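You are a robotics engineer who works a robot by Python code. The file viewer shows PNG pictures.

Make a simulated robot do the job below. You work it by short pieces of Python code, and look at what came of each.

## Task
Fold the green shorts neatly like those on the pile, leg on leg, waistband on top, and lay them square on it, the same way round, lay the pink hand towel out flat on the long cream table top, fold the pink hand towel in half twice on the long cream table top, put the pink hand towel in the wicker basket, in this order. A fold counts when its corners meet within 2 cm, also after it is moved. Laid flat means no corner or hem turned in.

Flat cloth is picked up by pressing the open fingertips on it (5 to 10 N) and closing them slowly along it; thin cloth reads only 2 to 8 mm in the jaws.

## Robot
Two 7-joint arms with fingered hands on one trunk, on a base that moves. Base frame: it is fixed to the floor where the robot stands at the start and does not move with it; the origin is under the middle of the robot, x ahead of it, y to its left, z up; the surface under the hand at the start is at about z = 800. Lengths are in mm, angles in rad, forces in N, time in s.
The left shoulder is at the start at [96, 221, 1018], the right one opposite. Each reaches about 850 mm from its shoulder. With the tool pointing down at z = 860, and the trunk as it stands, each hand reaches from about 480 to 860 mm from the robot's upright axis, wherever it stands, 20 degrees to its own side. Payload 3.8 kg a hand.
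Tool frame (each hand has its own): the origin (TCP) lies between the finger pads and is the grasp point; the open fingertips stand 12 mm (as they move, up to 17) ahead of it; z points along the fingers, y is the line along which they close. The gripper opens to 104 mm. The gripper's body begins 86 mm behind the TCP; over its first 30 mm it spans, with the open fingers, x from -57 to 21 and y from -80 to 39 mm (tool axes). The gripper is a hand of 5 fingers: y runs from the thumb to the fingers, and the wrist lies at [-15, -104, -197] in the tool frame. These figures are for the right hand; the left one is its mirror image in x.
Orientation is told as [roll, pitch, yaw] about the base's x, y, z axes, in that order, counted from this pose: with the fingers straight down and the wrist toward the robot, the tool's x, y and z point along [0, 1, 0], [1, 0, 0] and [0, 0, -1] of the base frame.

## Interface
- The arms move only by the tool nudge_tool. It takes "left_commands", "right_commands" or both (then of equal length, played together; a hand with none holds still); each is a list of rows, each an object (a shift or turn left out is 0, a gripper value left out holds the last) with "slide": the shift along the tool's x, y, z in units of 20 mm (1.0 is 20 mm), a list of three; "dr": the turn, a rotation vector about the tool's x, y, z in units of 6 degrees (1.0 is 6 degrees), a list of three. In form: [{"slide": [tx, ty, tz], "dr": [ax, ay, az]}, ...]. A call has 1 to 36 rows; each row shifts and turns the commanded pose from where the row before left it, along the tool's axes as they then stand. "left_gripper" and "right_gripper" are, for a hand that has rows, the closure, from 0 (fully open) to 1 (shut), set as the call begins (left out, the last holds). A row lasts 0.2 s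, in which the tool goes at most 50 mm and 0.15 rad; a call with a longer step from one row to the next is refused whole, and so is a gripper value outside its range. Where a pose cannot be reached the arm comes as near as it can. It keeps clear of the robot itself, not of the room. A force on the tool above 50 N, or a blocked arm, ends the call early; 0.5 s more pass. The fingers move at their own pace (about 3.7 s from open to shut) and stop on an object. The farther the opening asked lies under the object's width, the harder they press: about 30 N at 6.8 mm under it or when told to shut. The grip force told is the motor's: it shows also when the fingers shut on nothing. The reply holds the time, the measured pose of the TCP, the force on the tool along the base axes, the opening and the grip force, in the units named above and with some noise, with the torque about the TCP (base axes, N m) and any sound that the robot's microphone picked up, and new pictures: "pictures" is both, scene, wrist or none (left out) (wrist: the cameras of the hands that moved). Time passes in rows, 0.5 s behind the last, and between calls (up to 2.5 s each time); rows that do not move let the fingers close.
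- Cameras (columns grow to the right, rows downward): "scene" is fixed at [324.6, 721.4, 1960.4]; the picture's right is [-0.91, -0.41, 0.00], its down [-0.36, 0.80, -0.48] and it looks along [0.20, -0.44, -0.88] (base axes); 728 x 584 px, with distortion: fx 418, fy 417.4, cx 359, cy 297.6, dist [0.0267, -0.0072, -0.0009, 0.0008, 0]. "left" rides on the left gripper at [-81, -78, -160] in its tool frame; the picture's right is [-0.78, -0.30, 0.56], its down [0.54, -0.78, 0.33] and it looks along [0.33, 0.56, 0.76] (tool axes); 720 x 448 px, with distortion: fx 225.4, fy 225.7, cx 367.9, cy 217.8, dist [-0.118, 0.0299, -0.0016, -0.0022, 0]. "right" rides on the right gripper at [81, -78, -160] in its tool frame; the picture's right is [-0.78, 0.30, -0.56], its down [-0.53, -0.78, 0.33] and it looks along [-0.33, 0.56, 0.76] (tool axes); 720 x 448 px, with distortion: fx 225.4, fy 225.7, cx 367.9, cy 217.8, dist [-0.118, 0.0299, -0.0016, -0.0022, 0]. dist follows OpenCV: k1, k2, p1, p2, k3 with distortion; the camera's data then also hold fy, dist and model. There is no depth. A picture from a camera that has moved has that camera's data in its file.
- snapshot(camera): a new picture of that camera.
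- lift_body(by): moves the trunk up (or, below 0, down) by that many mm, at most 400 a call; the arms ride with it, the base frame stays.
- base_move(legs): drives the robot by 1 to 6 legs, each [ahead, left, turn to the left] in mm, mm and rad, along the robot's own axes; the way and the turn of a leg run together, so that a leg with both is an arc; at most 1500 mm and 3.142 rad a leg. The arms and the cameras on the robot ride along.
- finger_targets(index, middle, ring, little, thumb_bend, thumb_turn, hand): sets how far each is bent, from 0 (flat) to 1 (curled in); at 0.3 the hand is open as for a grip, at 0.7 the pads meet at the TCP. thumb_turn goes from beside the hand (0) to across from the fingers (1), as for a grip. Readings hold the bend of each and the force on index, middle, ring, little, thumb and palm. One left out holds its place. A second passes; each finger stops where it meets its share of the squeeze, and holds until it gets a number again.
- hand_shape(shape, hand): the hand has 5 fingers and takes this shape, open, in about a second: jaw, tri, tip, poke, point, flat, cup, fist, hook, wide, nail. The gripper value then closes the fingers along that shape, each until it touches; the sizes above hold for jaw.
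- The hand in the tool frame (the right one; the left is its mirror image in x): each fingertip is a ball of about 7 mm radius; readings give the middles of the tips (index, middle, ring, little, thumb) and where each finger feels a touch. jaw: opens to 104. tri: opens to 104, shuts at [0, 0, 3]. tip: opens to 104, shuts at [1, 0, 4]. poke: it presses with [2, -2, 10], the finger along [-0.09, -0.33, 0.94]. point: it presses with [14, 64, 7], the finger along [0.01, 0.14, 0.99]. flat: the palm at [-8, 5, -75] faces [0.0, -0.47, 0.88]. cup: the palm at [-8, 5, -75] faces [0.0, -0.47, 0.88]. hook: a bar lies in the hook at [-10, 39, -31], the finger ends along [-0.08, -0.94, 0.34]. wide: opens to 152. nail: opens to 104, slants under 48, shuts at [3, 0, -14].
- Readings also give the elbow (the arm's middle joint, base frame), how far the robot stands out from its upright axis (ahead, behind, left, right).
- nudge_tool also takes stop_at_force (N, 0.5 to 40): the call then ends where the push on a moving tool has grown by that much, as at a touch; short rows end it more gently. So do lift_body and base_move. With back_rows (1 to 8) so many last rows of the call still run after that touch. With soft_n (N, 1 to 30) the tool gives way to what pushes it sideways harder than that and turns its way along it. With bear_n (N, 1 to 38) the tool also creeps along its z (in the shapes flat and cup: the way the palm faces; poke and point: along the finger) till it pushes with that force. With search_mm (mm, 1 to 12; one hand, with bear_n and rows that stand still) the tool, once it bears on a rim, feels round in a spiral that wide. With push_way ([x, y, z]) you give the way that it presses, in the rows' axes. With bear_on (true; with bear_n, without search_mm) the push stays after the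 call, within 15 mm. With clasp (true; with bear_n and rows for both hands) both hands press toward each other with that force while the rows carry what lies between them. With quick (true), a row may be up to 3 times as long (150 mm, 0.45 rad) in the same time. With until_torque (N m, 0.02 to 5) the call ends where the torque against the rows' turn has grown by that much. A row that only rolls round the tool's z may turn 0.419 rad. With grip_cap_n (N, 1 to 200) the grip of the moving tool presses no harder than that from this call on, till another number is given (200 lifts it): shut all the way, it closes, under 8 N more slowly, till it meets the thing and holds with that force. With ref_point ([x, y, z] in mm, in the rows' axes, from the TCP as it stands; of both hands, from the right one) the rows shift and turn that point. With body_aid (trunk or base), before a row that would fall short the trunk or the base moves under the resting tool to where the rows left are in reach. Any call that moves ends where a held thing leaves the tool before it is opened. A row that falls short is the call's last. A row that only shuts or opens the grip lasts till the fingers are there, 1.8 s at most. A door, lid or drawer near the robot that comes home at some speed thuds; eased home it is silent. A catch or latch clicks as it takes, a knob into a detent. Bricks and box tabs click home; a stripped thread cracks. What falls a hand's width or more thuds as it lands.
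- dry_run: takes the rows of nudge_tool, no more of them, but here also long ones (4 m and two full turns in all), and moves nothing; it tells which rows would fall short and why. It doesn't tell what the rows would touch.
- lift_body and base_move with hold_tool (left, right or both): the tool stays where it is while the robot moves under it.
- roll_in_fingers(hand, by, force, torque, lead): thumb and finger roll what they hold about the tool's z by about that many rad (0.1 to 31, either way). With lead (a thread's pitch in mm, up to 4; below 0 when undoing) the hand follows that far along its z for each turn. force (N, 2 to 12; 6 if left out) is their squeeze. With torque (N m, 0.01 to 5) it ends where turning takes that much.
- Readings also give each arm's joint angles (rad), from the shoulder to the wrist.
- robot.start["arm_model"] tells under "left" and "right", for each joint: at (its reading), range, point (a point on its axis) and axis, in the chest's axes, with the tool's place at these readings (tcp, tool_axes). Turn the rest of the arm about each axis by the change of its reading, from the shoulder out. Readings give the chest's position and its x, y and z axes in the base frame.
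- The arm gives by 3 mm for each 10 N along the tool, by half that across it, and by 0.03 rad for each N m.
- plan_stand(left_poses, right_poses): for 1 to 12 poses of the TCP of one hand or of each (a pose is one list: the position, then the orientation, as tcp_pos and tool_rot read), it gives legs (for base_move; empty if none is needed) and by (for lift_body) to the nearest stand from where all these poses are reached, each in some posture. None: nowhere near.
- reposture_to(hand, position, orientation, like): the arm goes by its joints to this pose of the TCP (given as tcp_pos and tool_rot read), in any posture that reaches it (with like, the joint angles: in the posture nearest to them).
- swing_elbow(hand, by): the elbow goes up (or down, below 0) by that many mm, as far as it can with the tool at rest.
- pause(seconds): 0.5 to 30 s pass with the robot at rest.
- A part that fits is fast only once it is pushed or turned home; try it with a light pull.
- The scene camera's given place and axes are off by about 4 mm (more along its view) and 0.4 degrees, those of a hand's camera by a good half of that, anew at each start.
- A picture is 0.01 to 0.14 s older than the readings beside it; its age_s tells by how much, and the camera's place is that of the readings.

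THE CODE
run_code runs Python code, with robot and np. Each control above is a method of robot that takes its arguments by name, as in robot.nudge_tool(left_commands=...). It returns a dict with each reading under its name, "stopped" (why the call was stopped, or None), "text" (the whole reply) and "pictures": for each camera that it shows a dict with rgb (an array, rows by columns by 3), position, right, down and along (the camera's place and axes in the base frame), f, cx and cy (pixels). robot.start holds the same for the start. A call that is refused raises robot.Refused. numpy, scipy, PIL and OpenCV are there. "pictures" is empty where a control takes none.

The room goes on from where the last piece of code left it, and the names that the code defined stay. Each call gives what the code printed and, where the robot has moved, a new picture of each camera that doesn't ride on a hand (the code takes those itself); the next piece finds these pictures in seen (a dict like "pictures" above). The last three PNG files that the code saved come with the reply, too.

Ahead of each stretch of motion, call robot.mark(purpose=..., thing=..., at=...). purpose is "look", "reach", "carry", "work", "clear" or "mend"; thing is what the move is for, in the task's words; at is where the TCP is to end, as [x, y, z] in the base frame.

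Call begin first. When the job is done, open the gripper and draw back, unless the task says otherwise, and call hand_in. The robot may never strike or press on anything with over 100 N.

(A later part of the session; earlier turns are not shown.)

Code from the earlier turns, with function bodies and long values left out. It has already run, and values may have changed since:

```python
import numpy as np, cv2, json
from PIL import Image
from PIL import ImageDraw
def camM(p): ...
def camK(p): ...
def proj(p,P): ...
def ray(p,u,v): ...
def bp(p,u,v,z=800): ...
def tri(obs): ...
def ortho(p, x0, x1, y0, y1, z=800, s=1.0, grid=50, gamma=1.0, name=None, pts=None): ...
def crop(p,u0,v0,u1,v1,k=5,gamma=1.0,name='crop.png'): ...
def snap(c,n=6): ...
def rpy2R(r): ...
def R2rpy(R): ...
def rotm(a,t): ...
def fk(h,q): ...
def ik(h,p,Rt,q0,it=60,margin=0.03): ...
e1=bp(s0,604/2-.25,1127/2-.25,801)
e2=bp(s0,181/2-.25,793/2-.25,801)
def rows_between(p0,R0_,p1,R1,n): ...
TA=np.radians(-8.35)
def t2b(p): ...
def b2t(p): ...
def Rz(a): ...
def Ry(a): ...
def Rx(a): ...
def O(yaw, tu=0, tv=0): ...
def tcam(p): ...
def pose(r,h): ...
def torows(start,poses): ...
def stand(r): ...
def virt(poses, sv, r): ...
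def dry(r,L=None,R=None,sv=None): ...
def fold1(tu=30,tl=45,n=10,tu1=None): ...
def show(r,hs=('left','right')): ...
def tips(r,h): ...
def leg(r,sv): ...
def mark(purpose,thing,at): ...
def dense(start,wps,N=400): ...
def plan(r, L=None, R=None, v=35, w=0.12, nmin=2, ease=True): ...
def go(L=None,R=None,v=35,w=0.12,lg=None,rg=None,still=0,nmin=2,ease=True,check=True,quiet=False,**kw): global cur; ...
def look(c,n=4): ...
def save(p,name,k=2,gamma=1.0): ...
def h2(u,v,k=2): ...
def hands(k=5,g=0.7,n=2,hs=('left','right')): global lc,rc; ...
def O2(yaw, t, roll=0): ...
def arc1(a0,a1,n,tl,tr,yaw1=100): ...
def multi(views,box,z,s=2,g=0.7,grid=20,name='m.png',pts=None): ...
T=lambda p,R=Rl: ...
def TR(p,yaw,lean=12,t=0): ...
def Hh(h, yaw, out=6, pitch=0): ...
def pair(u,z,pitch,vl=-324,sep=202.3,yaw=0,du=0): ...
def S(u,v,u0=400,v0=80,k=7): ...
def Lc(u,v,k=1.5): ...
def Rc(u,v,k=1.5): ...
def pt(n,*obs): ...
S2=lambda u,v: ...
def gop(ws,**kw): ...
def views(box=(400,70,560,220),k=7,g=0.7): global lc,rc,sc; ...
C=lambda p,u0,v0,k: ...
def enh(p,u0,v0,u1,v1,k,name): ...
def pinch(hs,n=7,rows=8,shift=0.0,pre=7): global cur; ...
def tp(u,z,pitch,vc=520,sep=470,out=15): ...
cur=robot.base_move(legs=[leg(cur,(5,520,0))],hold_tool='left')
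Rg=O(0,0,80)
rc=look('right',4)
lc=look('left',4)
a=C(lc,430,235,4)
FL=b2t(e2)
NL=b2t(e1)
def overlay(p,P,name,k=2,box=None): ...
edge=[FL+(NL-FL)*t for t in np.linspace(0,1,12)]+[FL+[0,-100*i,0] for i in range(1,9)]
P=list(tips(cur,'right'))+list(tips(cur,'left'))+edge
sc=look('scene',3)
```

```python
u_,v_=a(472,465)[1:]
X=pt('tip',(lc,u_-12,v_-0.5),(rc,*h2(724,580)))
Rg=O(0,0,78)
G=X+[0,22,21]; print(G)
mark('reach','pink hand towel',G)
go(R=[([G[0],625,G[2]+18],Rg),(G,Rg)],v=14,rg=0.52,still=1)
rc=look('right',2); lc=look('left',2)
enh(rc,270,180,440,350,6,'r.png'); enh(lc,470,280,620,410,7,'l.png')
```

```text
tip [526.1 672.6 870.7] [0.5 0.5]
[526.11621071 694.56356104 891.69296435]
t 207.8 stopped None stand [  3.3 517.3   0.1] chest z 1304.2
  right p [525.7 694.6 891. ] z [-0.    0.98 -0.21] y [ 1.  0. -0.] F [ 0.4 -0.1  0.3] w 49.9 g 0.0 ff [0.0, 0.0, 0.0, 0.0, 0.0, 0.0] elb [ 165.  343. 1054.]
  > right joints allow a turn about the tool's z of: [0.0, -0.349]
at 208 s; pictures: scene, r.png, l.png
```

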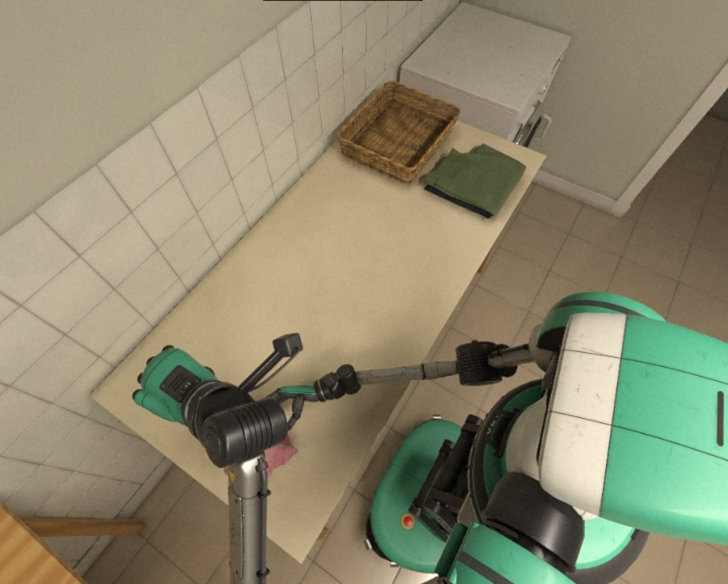

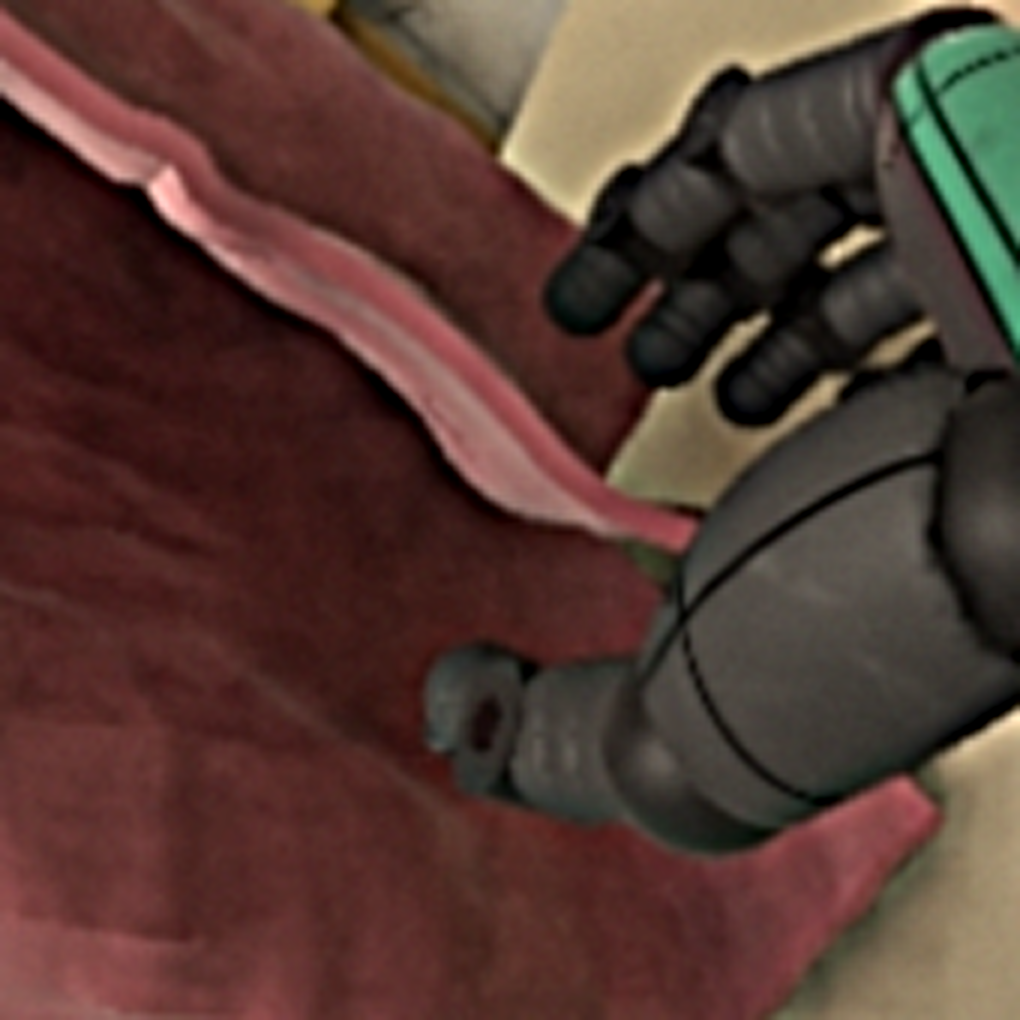

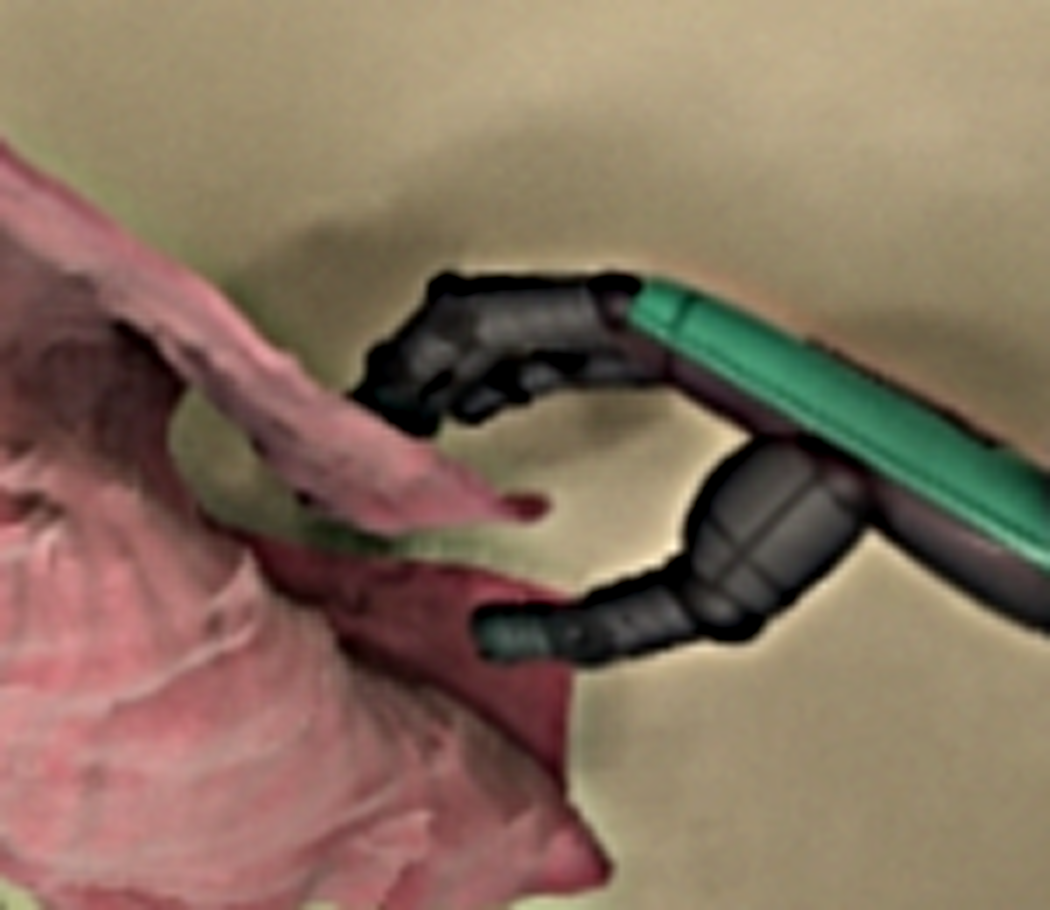

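```python
mark('reach','pink hand towel',(526,695,891))
cur=robot.nudge_tool(right_commands=[{}]*10,right_gripper=1.0)
show(cur,['left','right'])
hands()
```

```text
t 212.4 stopped None stand [  3.3 517.3   0.1] chest z 1304.1
  left p [ 519.7  737.2 1389.7] z [ 0.34 -0.01 -0.94] y [0.94 0.   0.34] F [ 0.2  0.1 -0.9] w 0.0 g 29.7 ff [0.0, 0.0, 0.1, 0.1, 0.0, 0.1] elb [ 213.  955. 1323.]
  right p [525.9 694.  890.4] z [-0.    0.98 -0.21] y [ 1.  0. -0.] F [ 0.5 -0.2  0.2] w 0.0 g 30.1 ff [0.1, 0.0, 0.0, 0.0, 0.0, 0.0] elb [ 165.  343. 1054.]
  > left_mean force: [0.16, -0.01, -0.9]
  > right_mean force: [0.45, -0.2, 0.28]
  > right joints allow a turn about the tool's z of: [0.0, -0.349]
at 212 s; pictures: scene, hands.png
```

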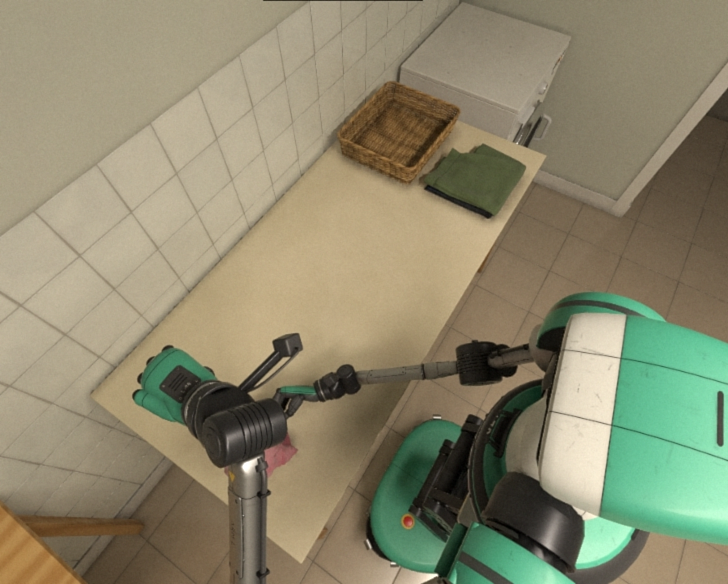

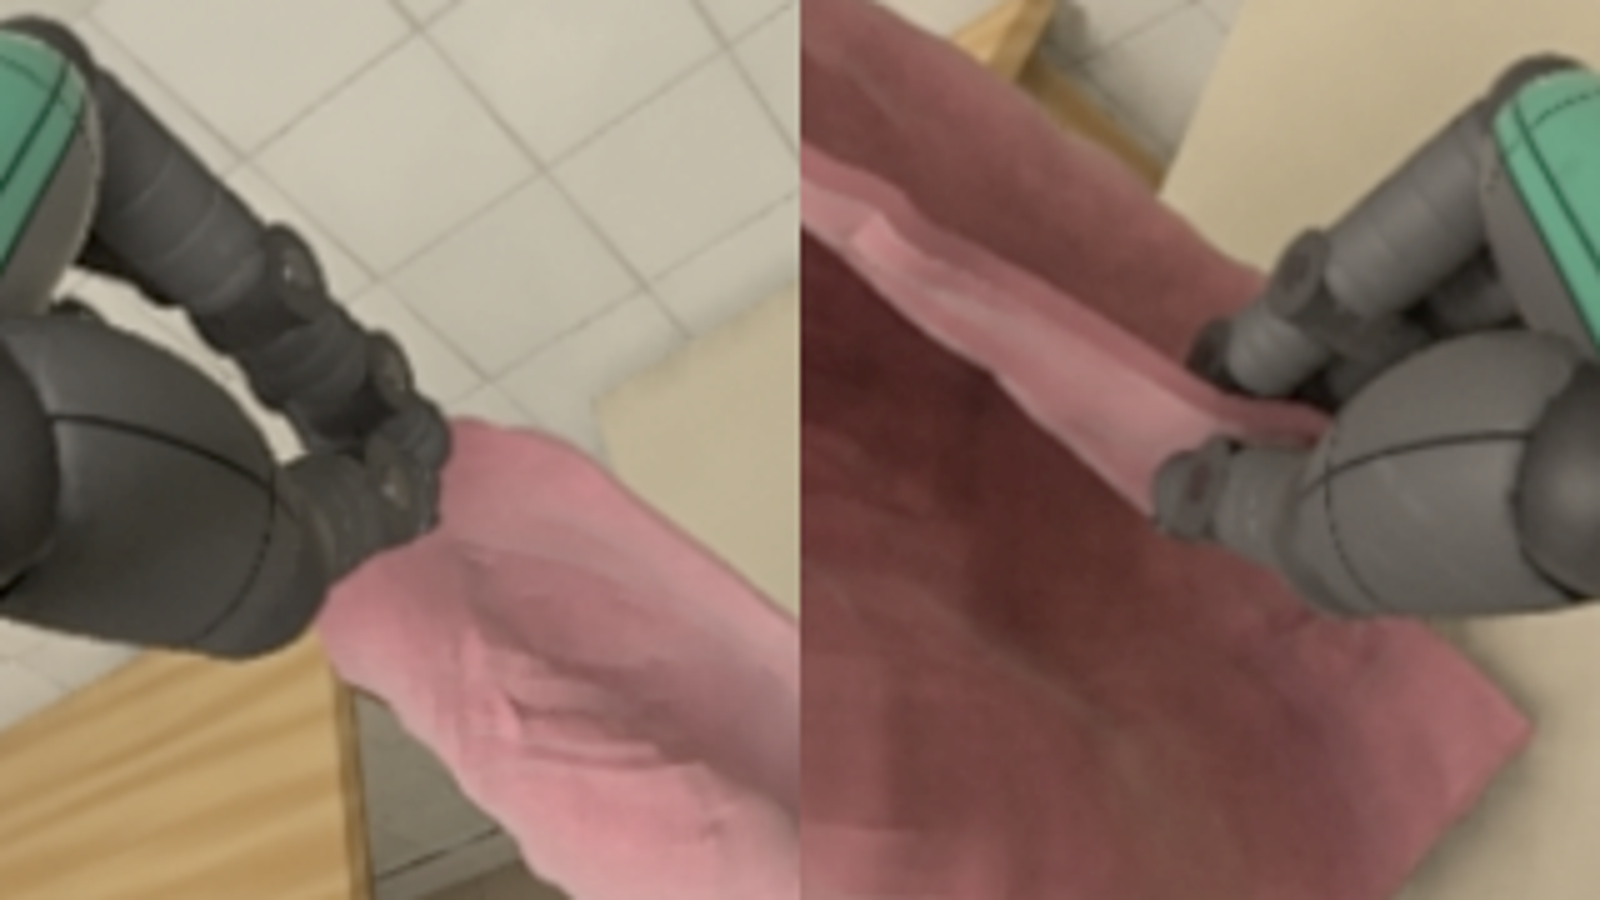

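```python
mark('work','pink hand towel',(560,290,1250))
go(L=[((540,745,1330),Hh('left',0,8,20)),((560,750,1250),Hh('left',0,15,20))],
   R=[((530,500,1100),O(0,0,45)),((560,295,1250),Hh('right',0,15,20))],v=30,w=0.1,still=3)
lc=look('left',1); rc=look('right',1)
save(lc,'l.png',2,0.8); save(rc,'r.png',2,0.8)
```

```text
t 218.0 stopped None stand [  3.3 517.3   0.1] chest z 1303.7
  left p [ 559.9  750.5 1249.5] z [ 0.34 -0.24 -0.91] y [0.94 0.09 0.33] F [ 0.2 -0.1 -0.5] w 0.0 g 29.7 ff [0.0, 0.0, 0.1, 0.0, 0.1, 0.1] elb [ 158.  992. 1260.]
  right p [ 560.3  294.2 1249.9] z [ 0.34  0.24 -0.91] y [ 0.94 -0.09  0.33] F [ 0.1  0.5 -0.4] w 0.0 g 30.1 ff [0.0, 0.0, 0.1, 0.0, 0.1, 0.0] elb [ 183.   73. 1202.]
  > left_mean force: [0.06, -0.28, -0.52]
  > right_mean force: [0.26, 0.49, -0.43]
  > left joints allow a turn about the tool's z of: [3.316, -2.443]
  > right joints allow a turn about the tool's z of: [2.443, -3.316]
at 219 s; pictures: scene, l.png, r.png
```

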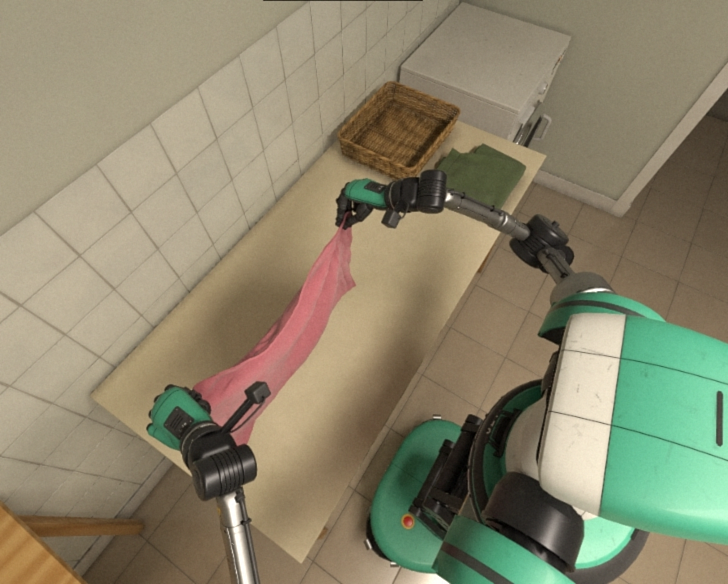

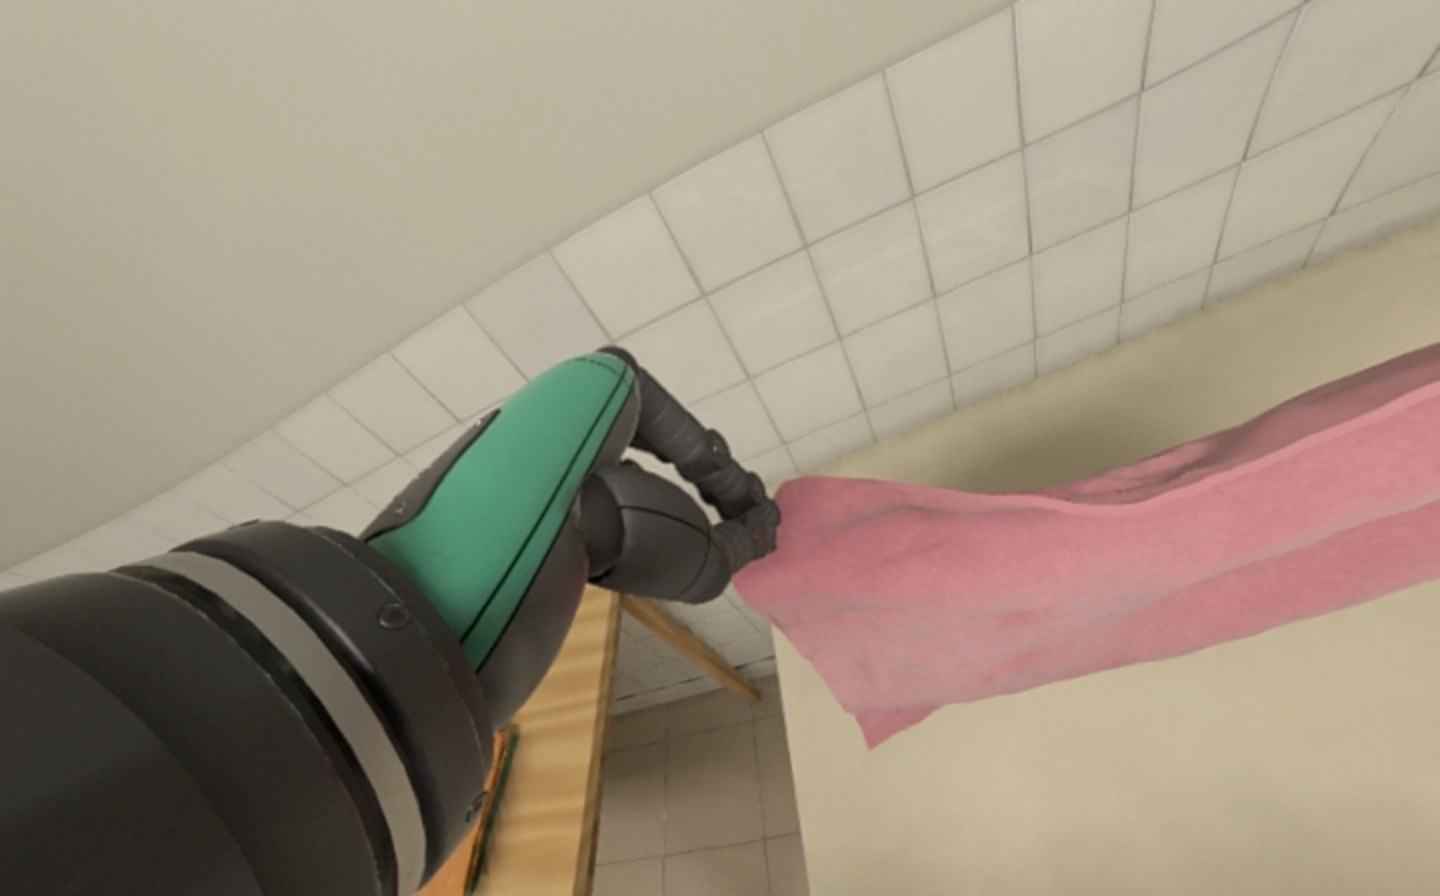

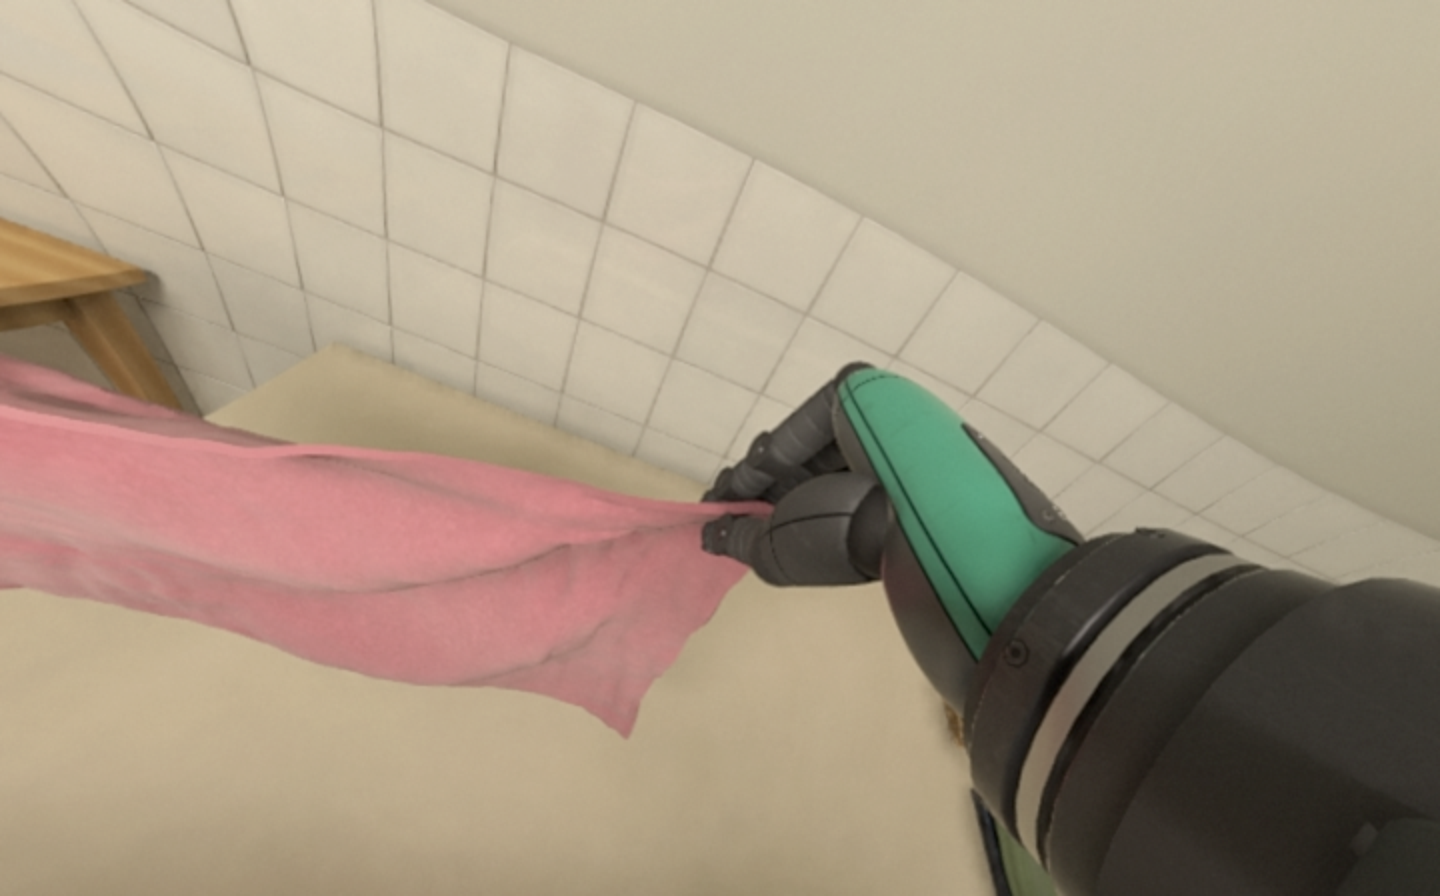

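```python
sc=look('scene',2); lc=look('left',2); rc=look('right',2)
crop(sc,130,170,400,470,4,0.8,'s.png')
crop(lc,320,180,720,400,4,0.8,'l.png')
crop(rc,0,160,400,400,4,0.8,'r.png')
```

```text
at 220 s; pictures: s.png, l.png, r.png
```

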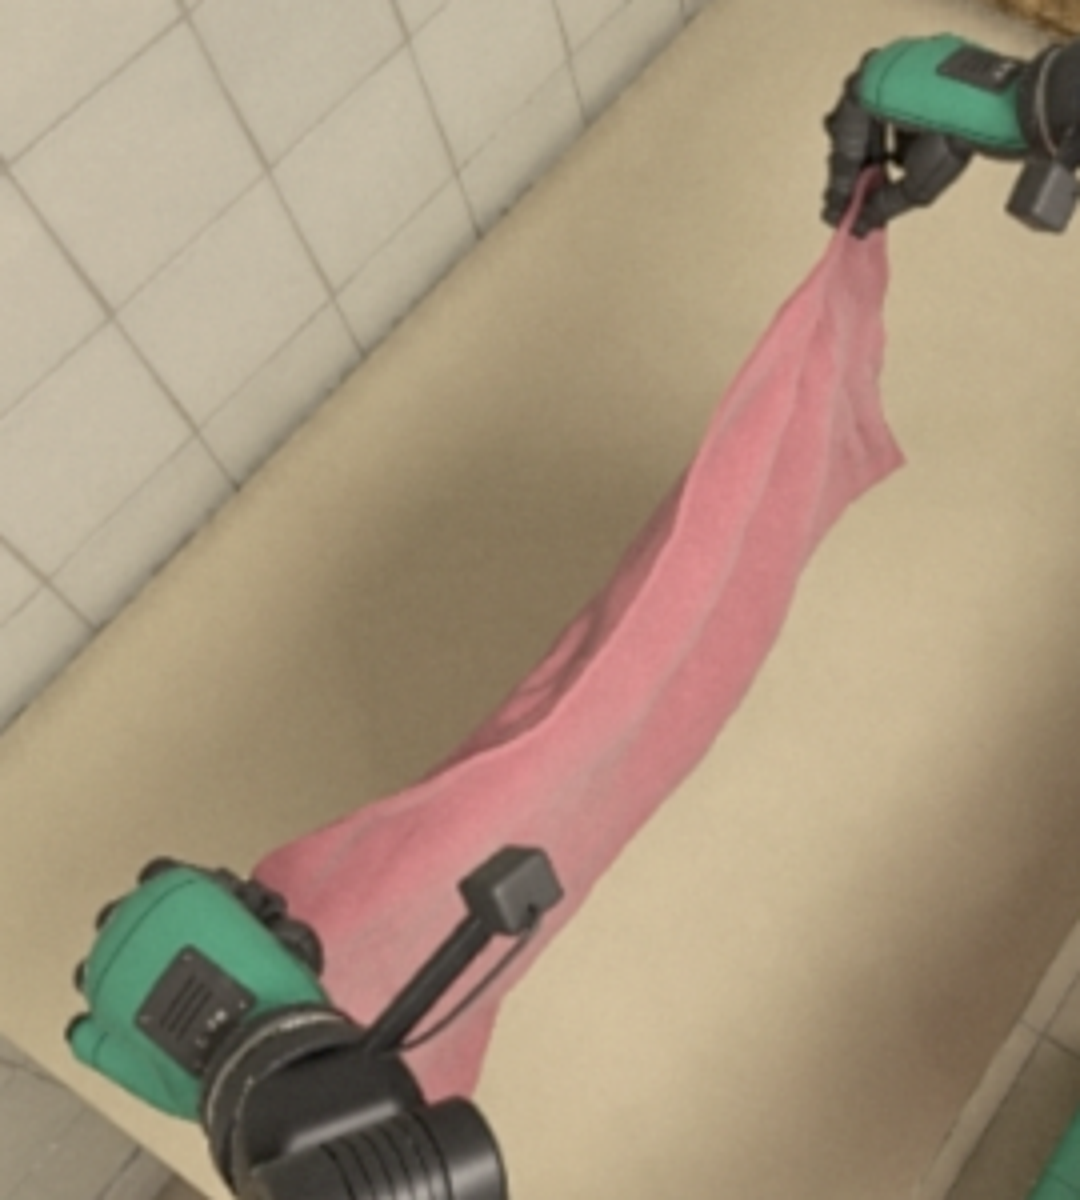

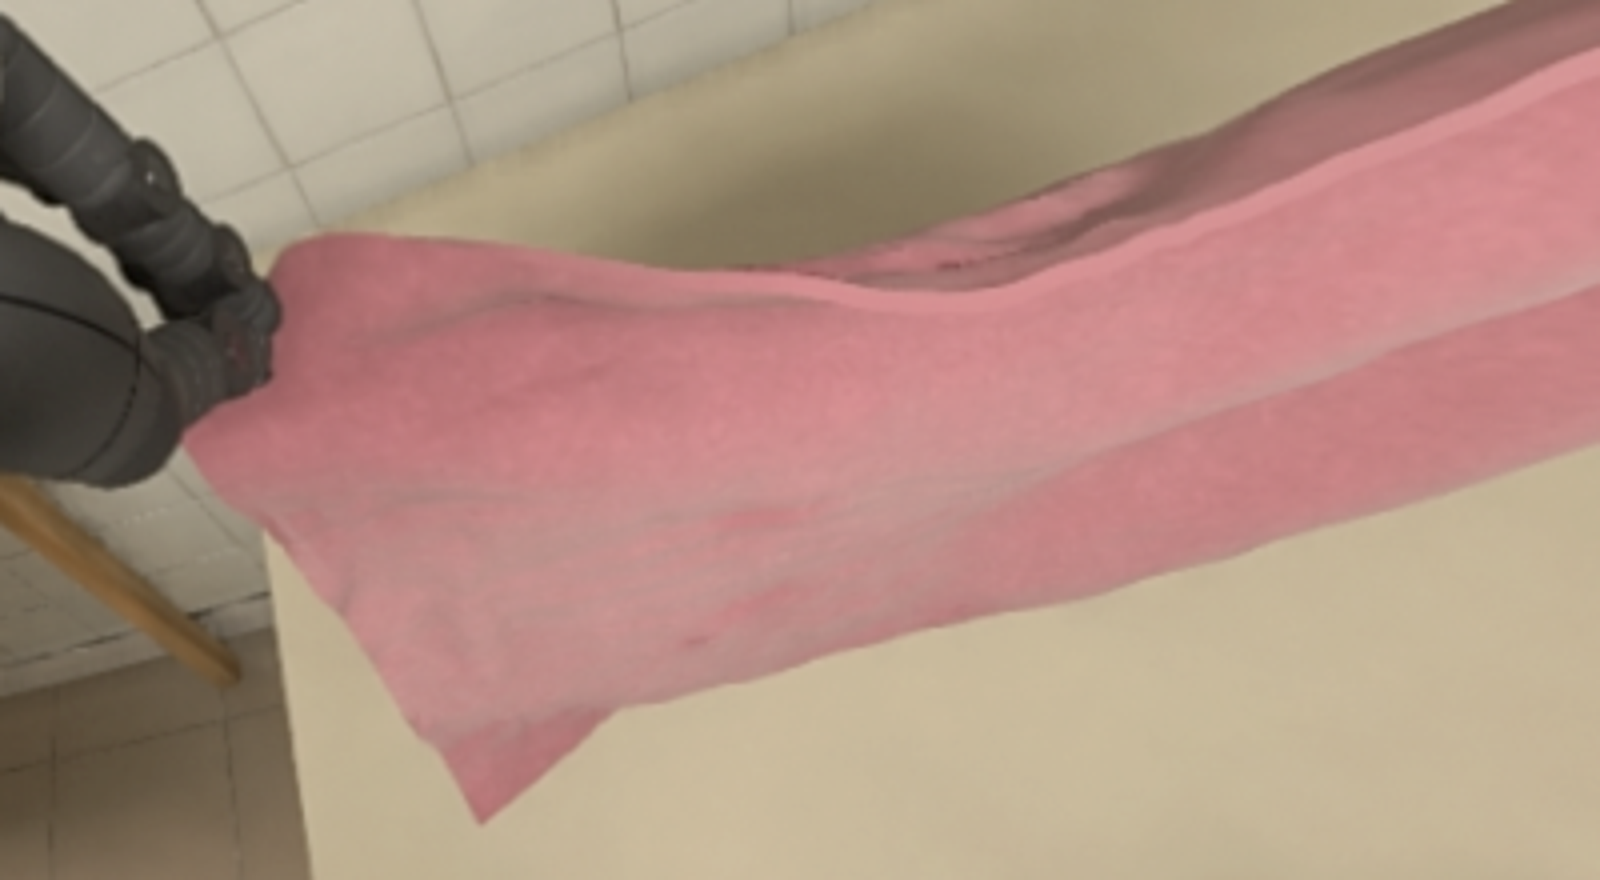

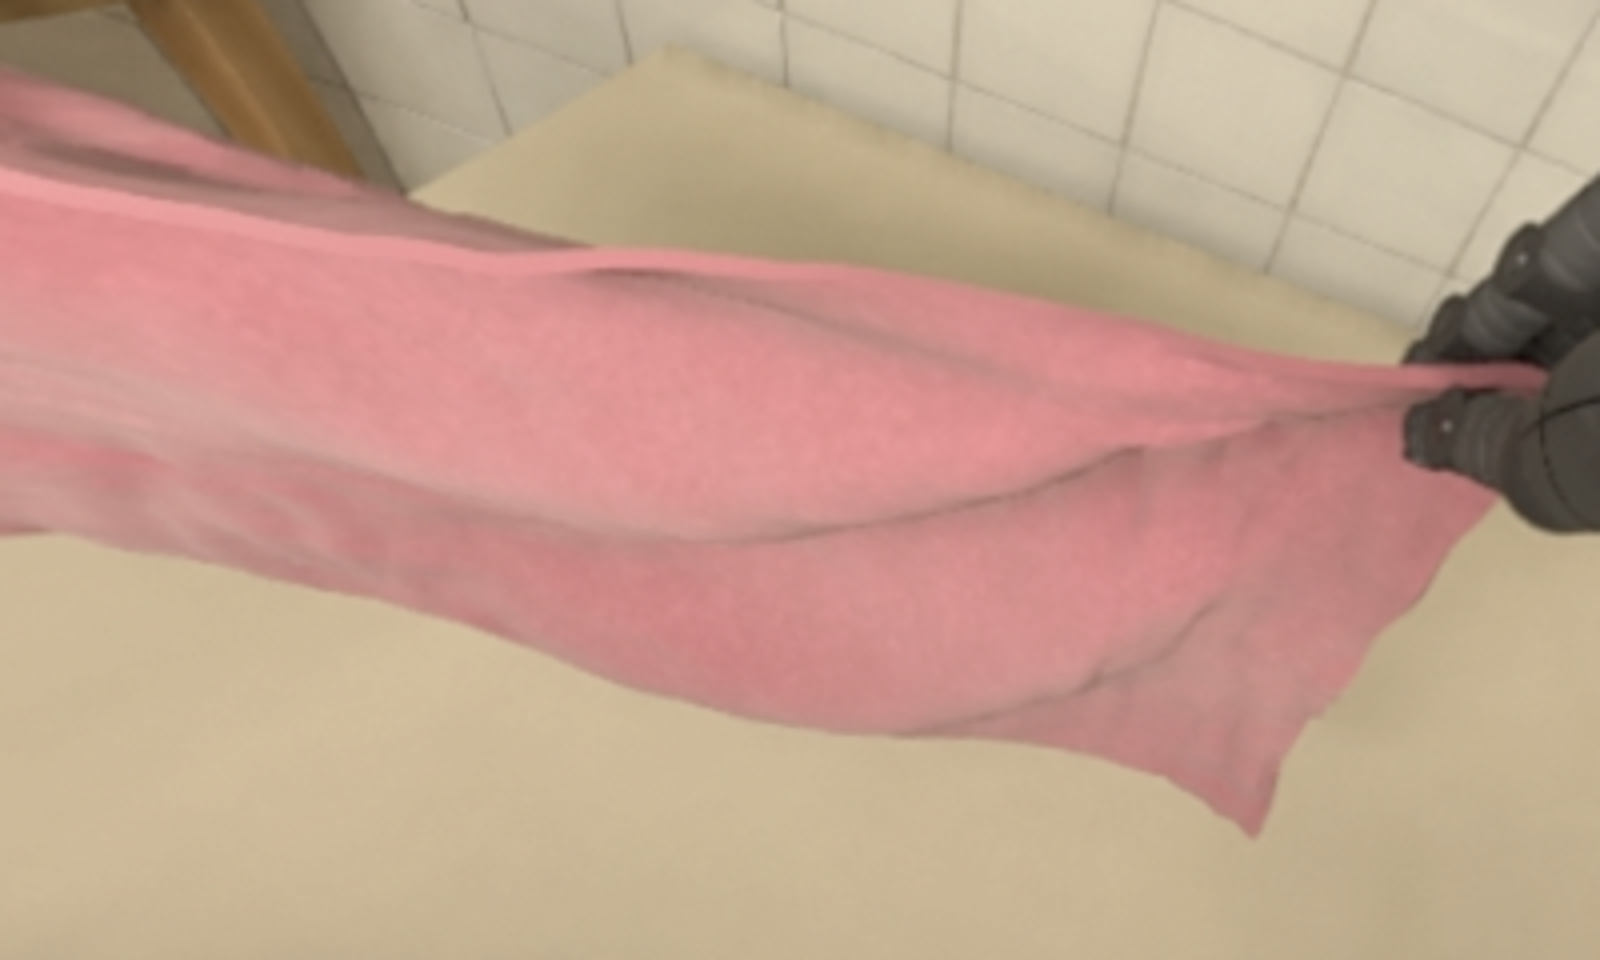

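```python
S=C(sc,130,170,4); Lc=C(lc,320,180,4); Rc=C(rc,0,160,4)
pt('lower right',S(905,461),Rc(1256,838))
# upper edge: intersect rays with plane u=560ish by stereo scene/left
def curve(obs): return [(o[0]['position'],ray(*o)) for o in obs]
from scipy.interpolate import interp1d
se=[(258,868),(330,828),(400,790),(470,760),(530,732),(570,690),(620,620),(665,545),(690,470),(730,385),(780,310),(830,245)]
le=[(330,235),(450,240),(560,255),(700,275),(820,290),(950,302),(1050,282),(1200,222),(1350,160),(1500,98),(1595,60)]
re_=[(5,182),(150,208),(300,235),(480,262),(650,258),(850,272),(1050,305),(1250,355),(1400,375)]
def match(A,fa,B,fb):
    B=np.array(B,float); t=np.linspace(0,len(B)-1,200); Bi=interp1d(np.arange(len(B)),B,axis=0)(t)
    for a in A:
        rs=[tri([fa(*a),fb(*b)]) for b in Bi]; i=int(np.argmin([sum(r[1]) for r in rs])); print(a,rs[i][0].round(0),np.round(rs[i][1],1),i)
match(se,S,le,Lc); print(); match(se,S,re_,Rc)
o=Lc(482,826); d=ray(*o); 
for u in (540,560,580,600): print(u,(lc['position']+d*(u-lc['position'][0])/d[0]).round(0))
```

```text
lower right [546.8 260.7 950.7] [2.5 2.5]
(258, 868) [ 583.  727. 1233.] [4. 4.] 0
(330, 828) [ 562.  701. 1243.] [0.2 0.2] 18
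(400, 790) [ 557.  669. 1224.] [0.2 0.2] 46
(470, 760) [ 543.  639. 1214.] [0.1 0.1] 72
(530, 732) [ 533.  611. 1204.] [0.2 0.2] 96
(570, 690) [ 539.  578. 1183.] [0.1 0.1] 117
(620, 620) [ 548.  529. 1167.] [0.1 0.1] 139
(665, 545) [ 574.  464. 1120.] [0. 0.] 152
(690, 470) [709. 309. 857.] [0.2 0.2] 133
(730, 385) [894.  57. 500.] [0.1 0.1] 131
(780, 310) [ 966. -121.  370.] [0.2 0.2] 141
(830, 245) [838. -59. 646.] [0. 0.] 170

(258, 868) [758. 716. 880.] [0.2 0.2] 92
(330, 828) [703. 677. 952.] [0.3 0.3] 86
(400, 790) [ 652.  643. 1018.] [0.1 0.1] 77
(470, 760) [ 596.  619. 1093.] [0.1 0.1] 54
(530, 732) [ 552.  602. 1159.] [1. 1.] 0
(570, 690) [ 541.  577. 1181.] [1.1 1.1] 0
(620, 620) [ 534.  538. 1199.] [0. 0.] 30
(665, 545) [ 537.  495. 1207.] [0.1 0.1] 71
(690, 470) [ 549.  456. 1217.] [0.1 0.1] 103
(730, 385) [ 555.  409. 1229.] [0.2 0.2] 132
(780, 310) [ 555.  362. 1241.] [0.1 0.1] 160
(830, 245) [ 549.  323. 1258.] [0.1 0.1] 188
540 [540. 779. 825.]
560 [560. 793. 721.]
580 [580. 806. 617.]
600 [600. 820. 513.]
at 220 s; pictures: none, as the robot has not moved
```

```python
def f1(u,v,z,pitch,yaw=90,sep=270,out=6):
    d=Rz(yaw)@np.array([0,1.,0])*sep/2; c=np.array([u,v,z],float)
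    return (c+d,Hh('left',yaw,out,pitch)),(c-d,Hh('right',yaw,out,pitch))
for sv in [(30,150,50),(30,100,55),(30,200,45),(40,50,60)]:
    W=[f1(545,520,900,0),f1(545,520,814,0),f1(545,540,1090,20),f1(545,330,840,45)]
    print(sv); print(dry(cur,[w[0] for w in W],[w[1] for w in W],sv))
```

```text
(30, 150, 50)
left hand would fall short: row 4 (row 4: the arm would meet the robot's body; short by 150.0 mm and 0.209 rad; no clear posture reaches the last pose from here; it does with the base 0.0 mm ahead and -200.0 to the left; with body_aid the robot looks for a place from which the rows are in reach)
right hand would fall short: row 1, 2, 3, 4 (row 1: the arm is stretched; short by 58.0 mm and 0.122 rad; the last pose is in reach with the trunk moved by -100.0 mm; with body_aid the robot looks for a place from which the rows are in reach)
(30, 100, 55)
left hand would fall short: row 4 (row 4: the arm would meet the robot's body; short by 150.0 mm and 0.209 rad; no clear posture reaches the last pose from here; it does with the base 0.0 mm ahead and -200.0 to the left; with body_aid the robot looks for a place from which the rows are in reach)
right hand would fall short: row 1, 2, 3, 4 (row 1: the arm is stretched; short by 72.0 mm and 0.14 rad; the last pose is in reach with the trunk moved by -100.0 mm; with body_aid the robot looks for a place from which the rows are in reach)
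(30, 200, 45)
left hand would fall short: row 4 (row 4: joint 2, 6 at its end (1 is at the shoulder); short by 170.0 mm and 0.227 rad; no clear posture reaches the last pose from here; it does with the base 0.0 mm ahead and -200.0 to the left; with body_aid the robot looks for a place from which the rows are in reach)
right hand would fall short: row 1, 2, 3, 4 (row 1: the arm is stretched; short by 47.0 mm and 0.122 rad; the last pose is in reach with the trunk moved by -100.0 mm; with body_aid the robot looks for a place from which the rows are in reach)
(40, 50, 60)
left hand would fall short: row 2, 3, 4 (row 2: the arm would meet the robot's body; short by 50.0 mm and 0.0 rad; no clear posture reaches the last pose from here; it does with the base -71.0 mm ahead and -71.0 to the left and the trunk moved by -150.0; it does with the tool turned by [-0.367, 0.227, -0.297] rad about the base axes; with body_aid the robot looks for a place from which the rows are in reach)
right hand would fall short: row 1, 2, 3, 4 (row 1: the arm is stretched; short by 81.0 mm and 0.14 rad; the last pose is in reach with the trunk moved by -100.0 mm; with body_aid the robot looks for a place from which the rows are in reach)
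at 220 s; pictures: scene
```

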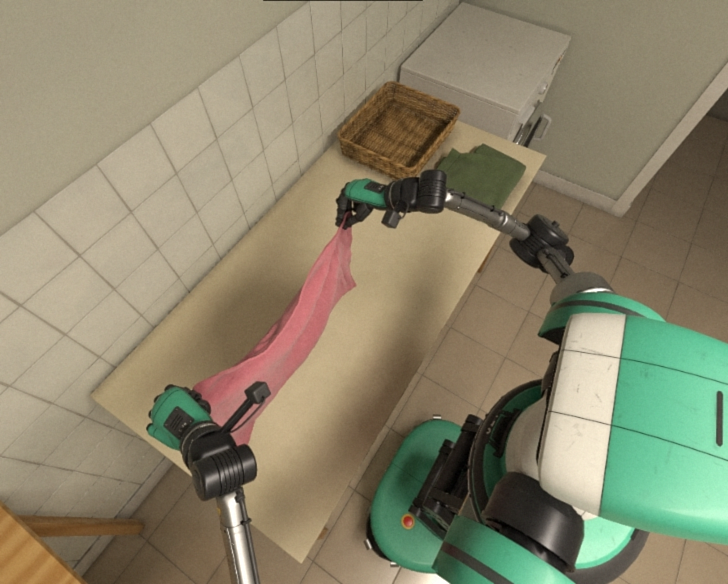

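```python
Mb=Rz(np.degrees(TA))
def bp6(P): return [float(x) for x in t2b(P[0])]+[float(x) for x in R2rpy(Mb@P[1])]
print(np.round(bp6(pose(cur,'left')),3),cur['left_tcp_pos'],cur['left_tool_rot'])
def ps(W):
    r=robot.plan_stand(left_poses=[bp6(w[0]) for w in W],right_poses=[bp6(w[1]) for w in W])
    return r
r=ps([f1(545,520,814,0),f1(545,520,1090,10)]); print({k:r[k] for k in r if k in('legs','by','text')})
r=ps([f1(545,520,814,0),f1(545,520,1090,10),f1(720,520,1070,30,0),f1(450,520,835,45,0)]); print({k:r[k] for k in r if k in('legs','by','text')})
r=ps([f1(545,520,814,0),f1(545,540,1090,20),f1(545,300,835,45)]); print({k:r[k] for k in r if k in('legs','by','text')})
```

```text
[ 662.9    661.2   1249.5     -0.276   -0.333   -0.052] [662.9, 661.2, 1249.5] [-0.276, -0.333, -0.052]
{'text': 'legs: [[75.0, -75.0, 0.0], [0.0, 0.0, 0.524]]\nby: -200.0', 'legs': [[75.0, -75.0, 0.0], [0.0, 0.0, 0.524]], 'by': -200.0}
{'text': 'legs: [[75.0, -75.0, 0.0], [0.0, 0.0, 0.524]]\nby: -100.0', 'legs': [[75.0, -75.0, 0.0], [0.0, 0.0, 0.524]], 'by': -100.0}
{'text': 'legs: None\nby: None', 'legs': None, 'by': None}
at 220 s; pictures: scene
```

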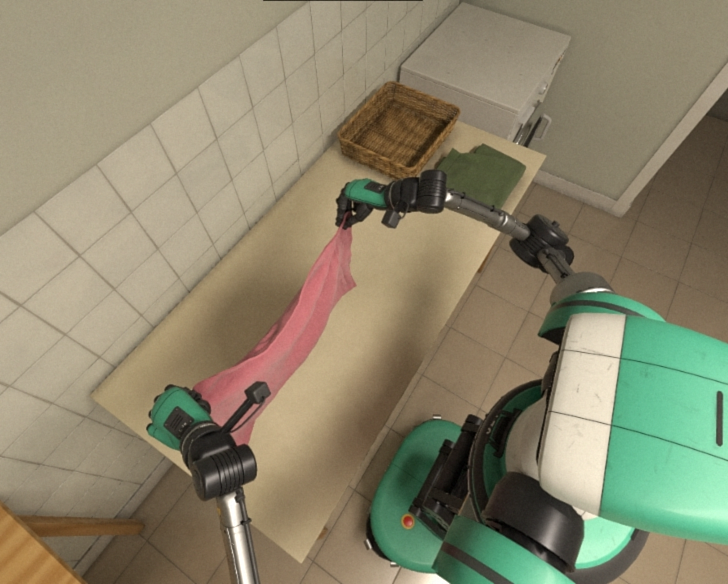

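```python
W=[tp(810,1175,35,sep=472),tp(745,1108,35,sep=472),tp(600,990,37,sep=472),tp(465,872,40,sep=472),tp(385,830,42,sep=472),tp(350,840,35,sep=490)]
print(dry(cur,[w[0] for w in W],[w[1] for w in W]))
mark('carry','pink hand towel',(810,284,1175))
go(L=[W[0][0]],R=[W[0][1]],v=22,still=4)
sc=look('scene',1); lc=look('left',1); rc=look('right',1)
crop(sc,60,130,360,430,4,0.8,'s.png')
crop(lc,320,150,720,400,4,0.8,'l.png')
crop(rc,0,150,400,400,4,0.8,'r.png')
```

```text
every row is in reach
t 223.6 stopped None stand [  3.3 517.3   0.1] chest z 1304.7
  left p [ 810.3  754.9 1176.9] z [ 0.58 -0.21 -0.79] y [0.82 0.15 0.56] F [-0.1 -0.  -0.7] w 0.0 g 30.2 ff [0.0, 0.0, 0.0, 0.1, 0.1, 0.1] elb [ 285.  839. 1242.]
  right p [ 810.1  284.6 1175.7] z [ 0.58  0.   -0.82] y [0.82 0.   0.58] F [-0.   0.8 -0.5] w 0.0 g 30.3 ff [0.1, 0.1, 0.0, 0.0, 0.0, 0.1] elb [ 290.  215. 1225.]
  > left_mean force: [-0.02, 0.08, -0.68]
  > right_mean force: [0.32, 0.78, -0.58]
  > left joints allow a turn about the tool's z of: [0.0, -0.873]
  > right joints allow a turn about the tool's z of: [0.873, -0.175]
at 225 s; pictures: scene, s.png, l.png, r.png
```

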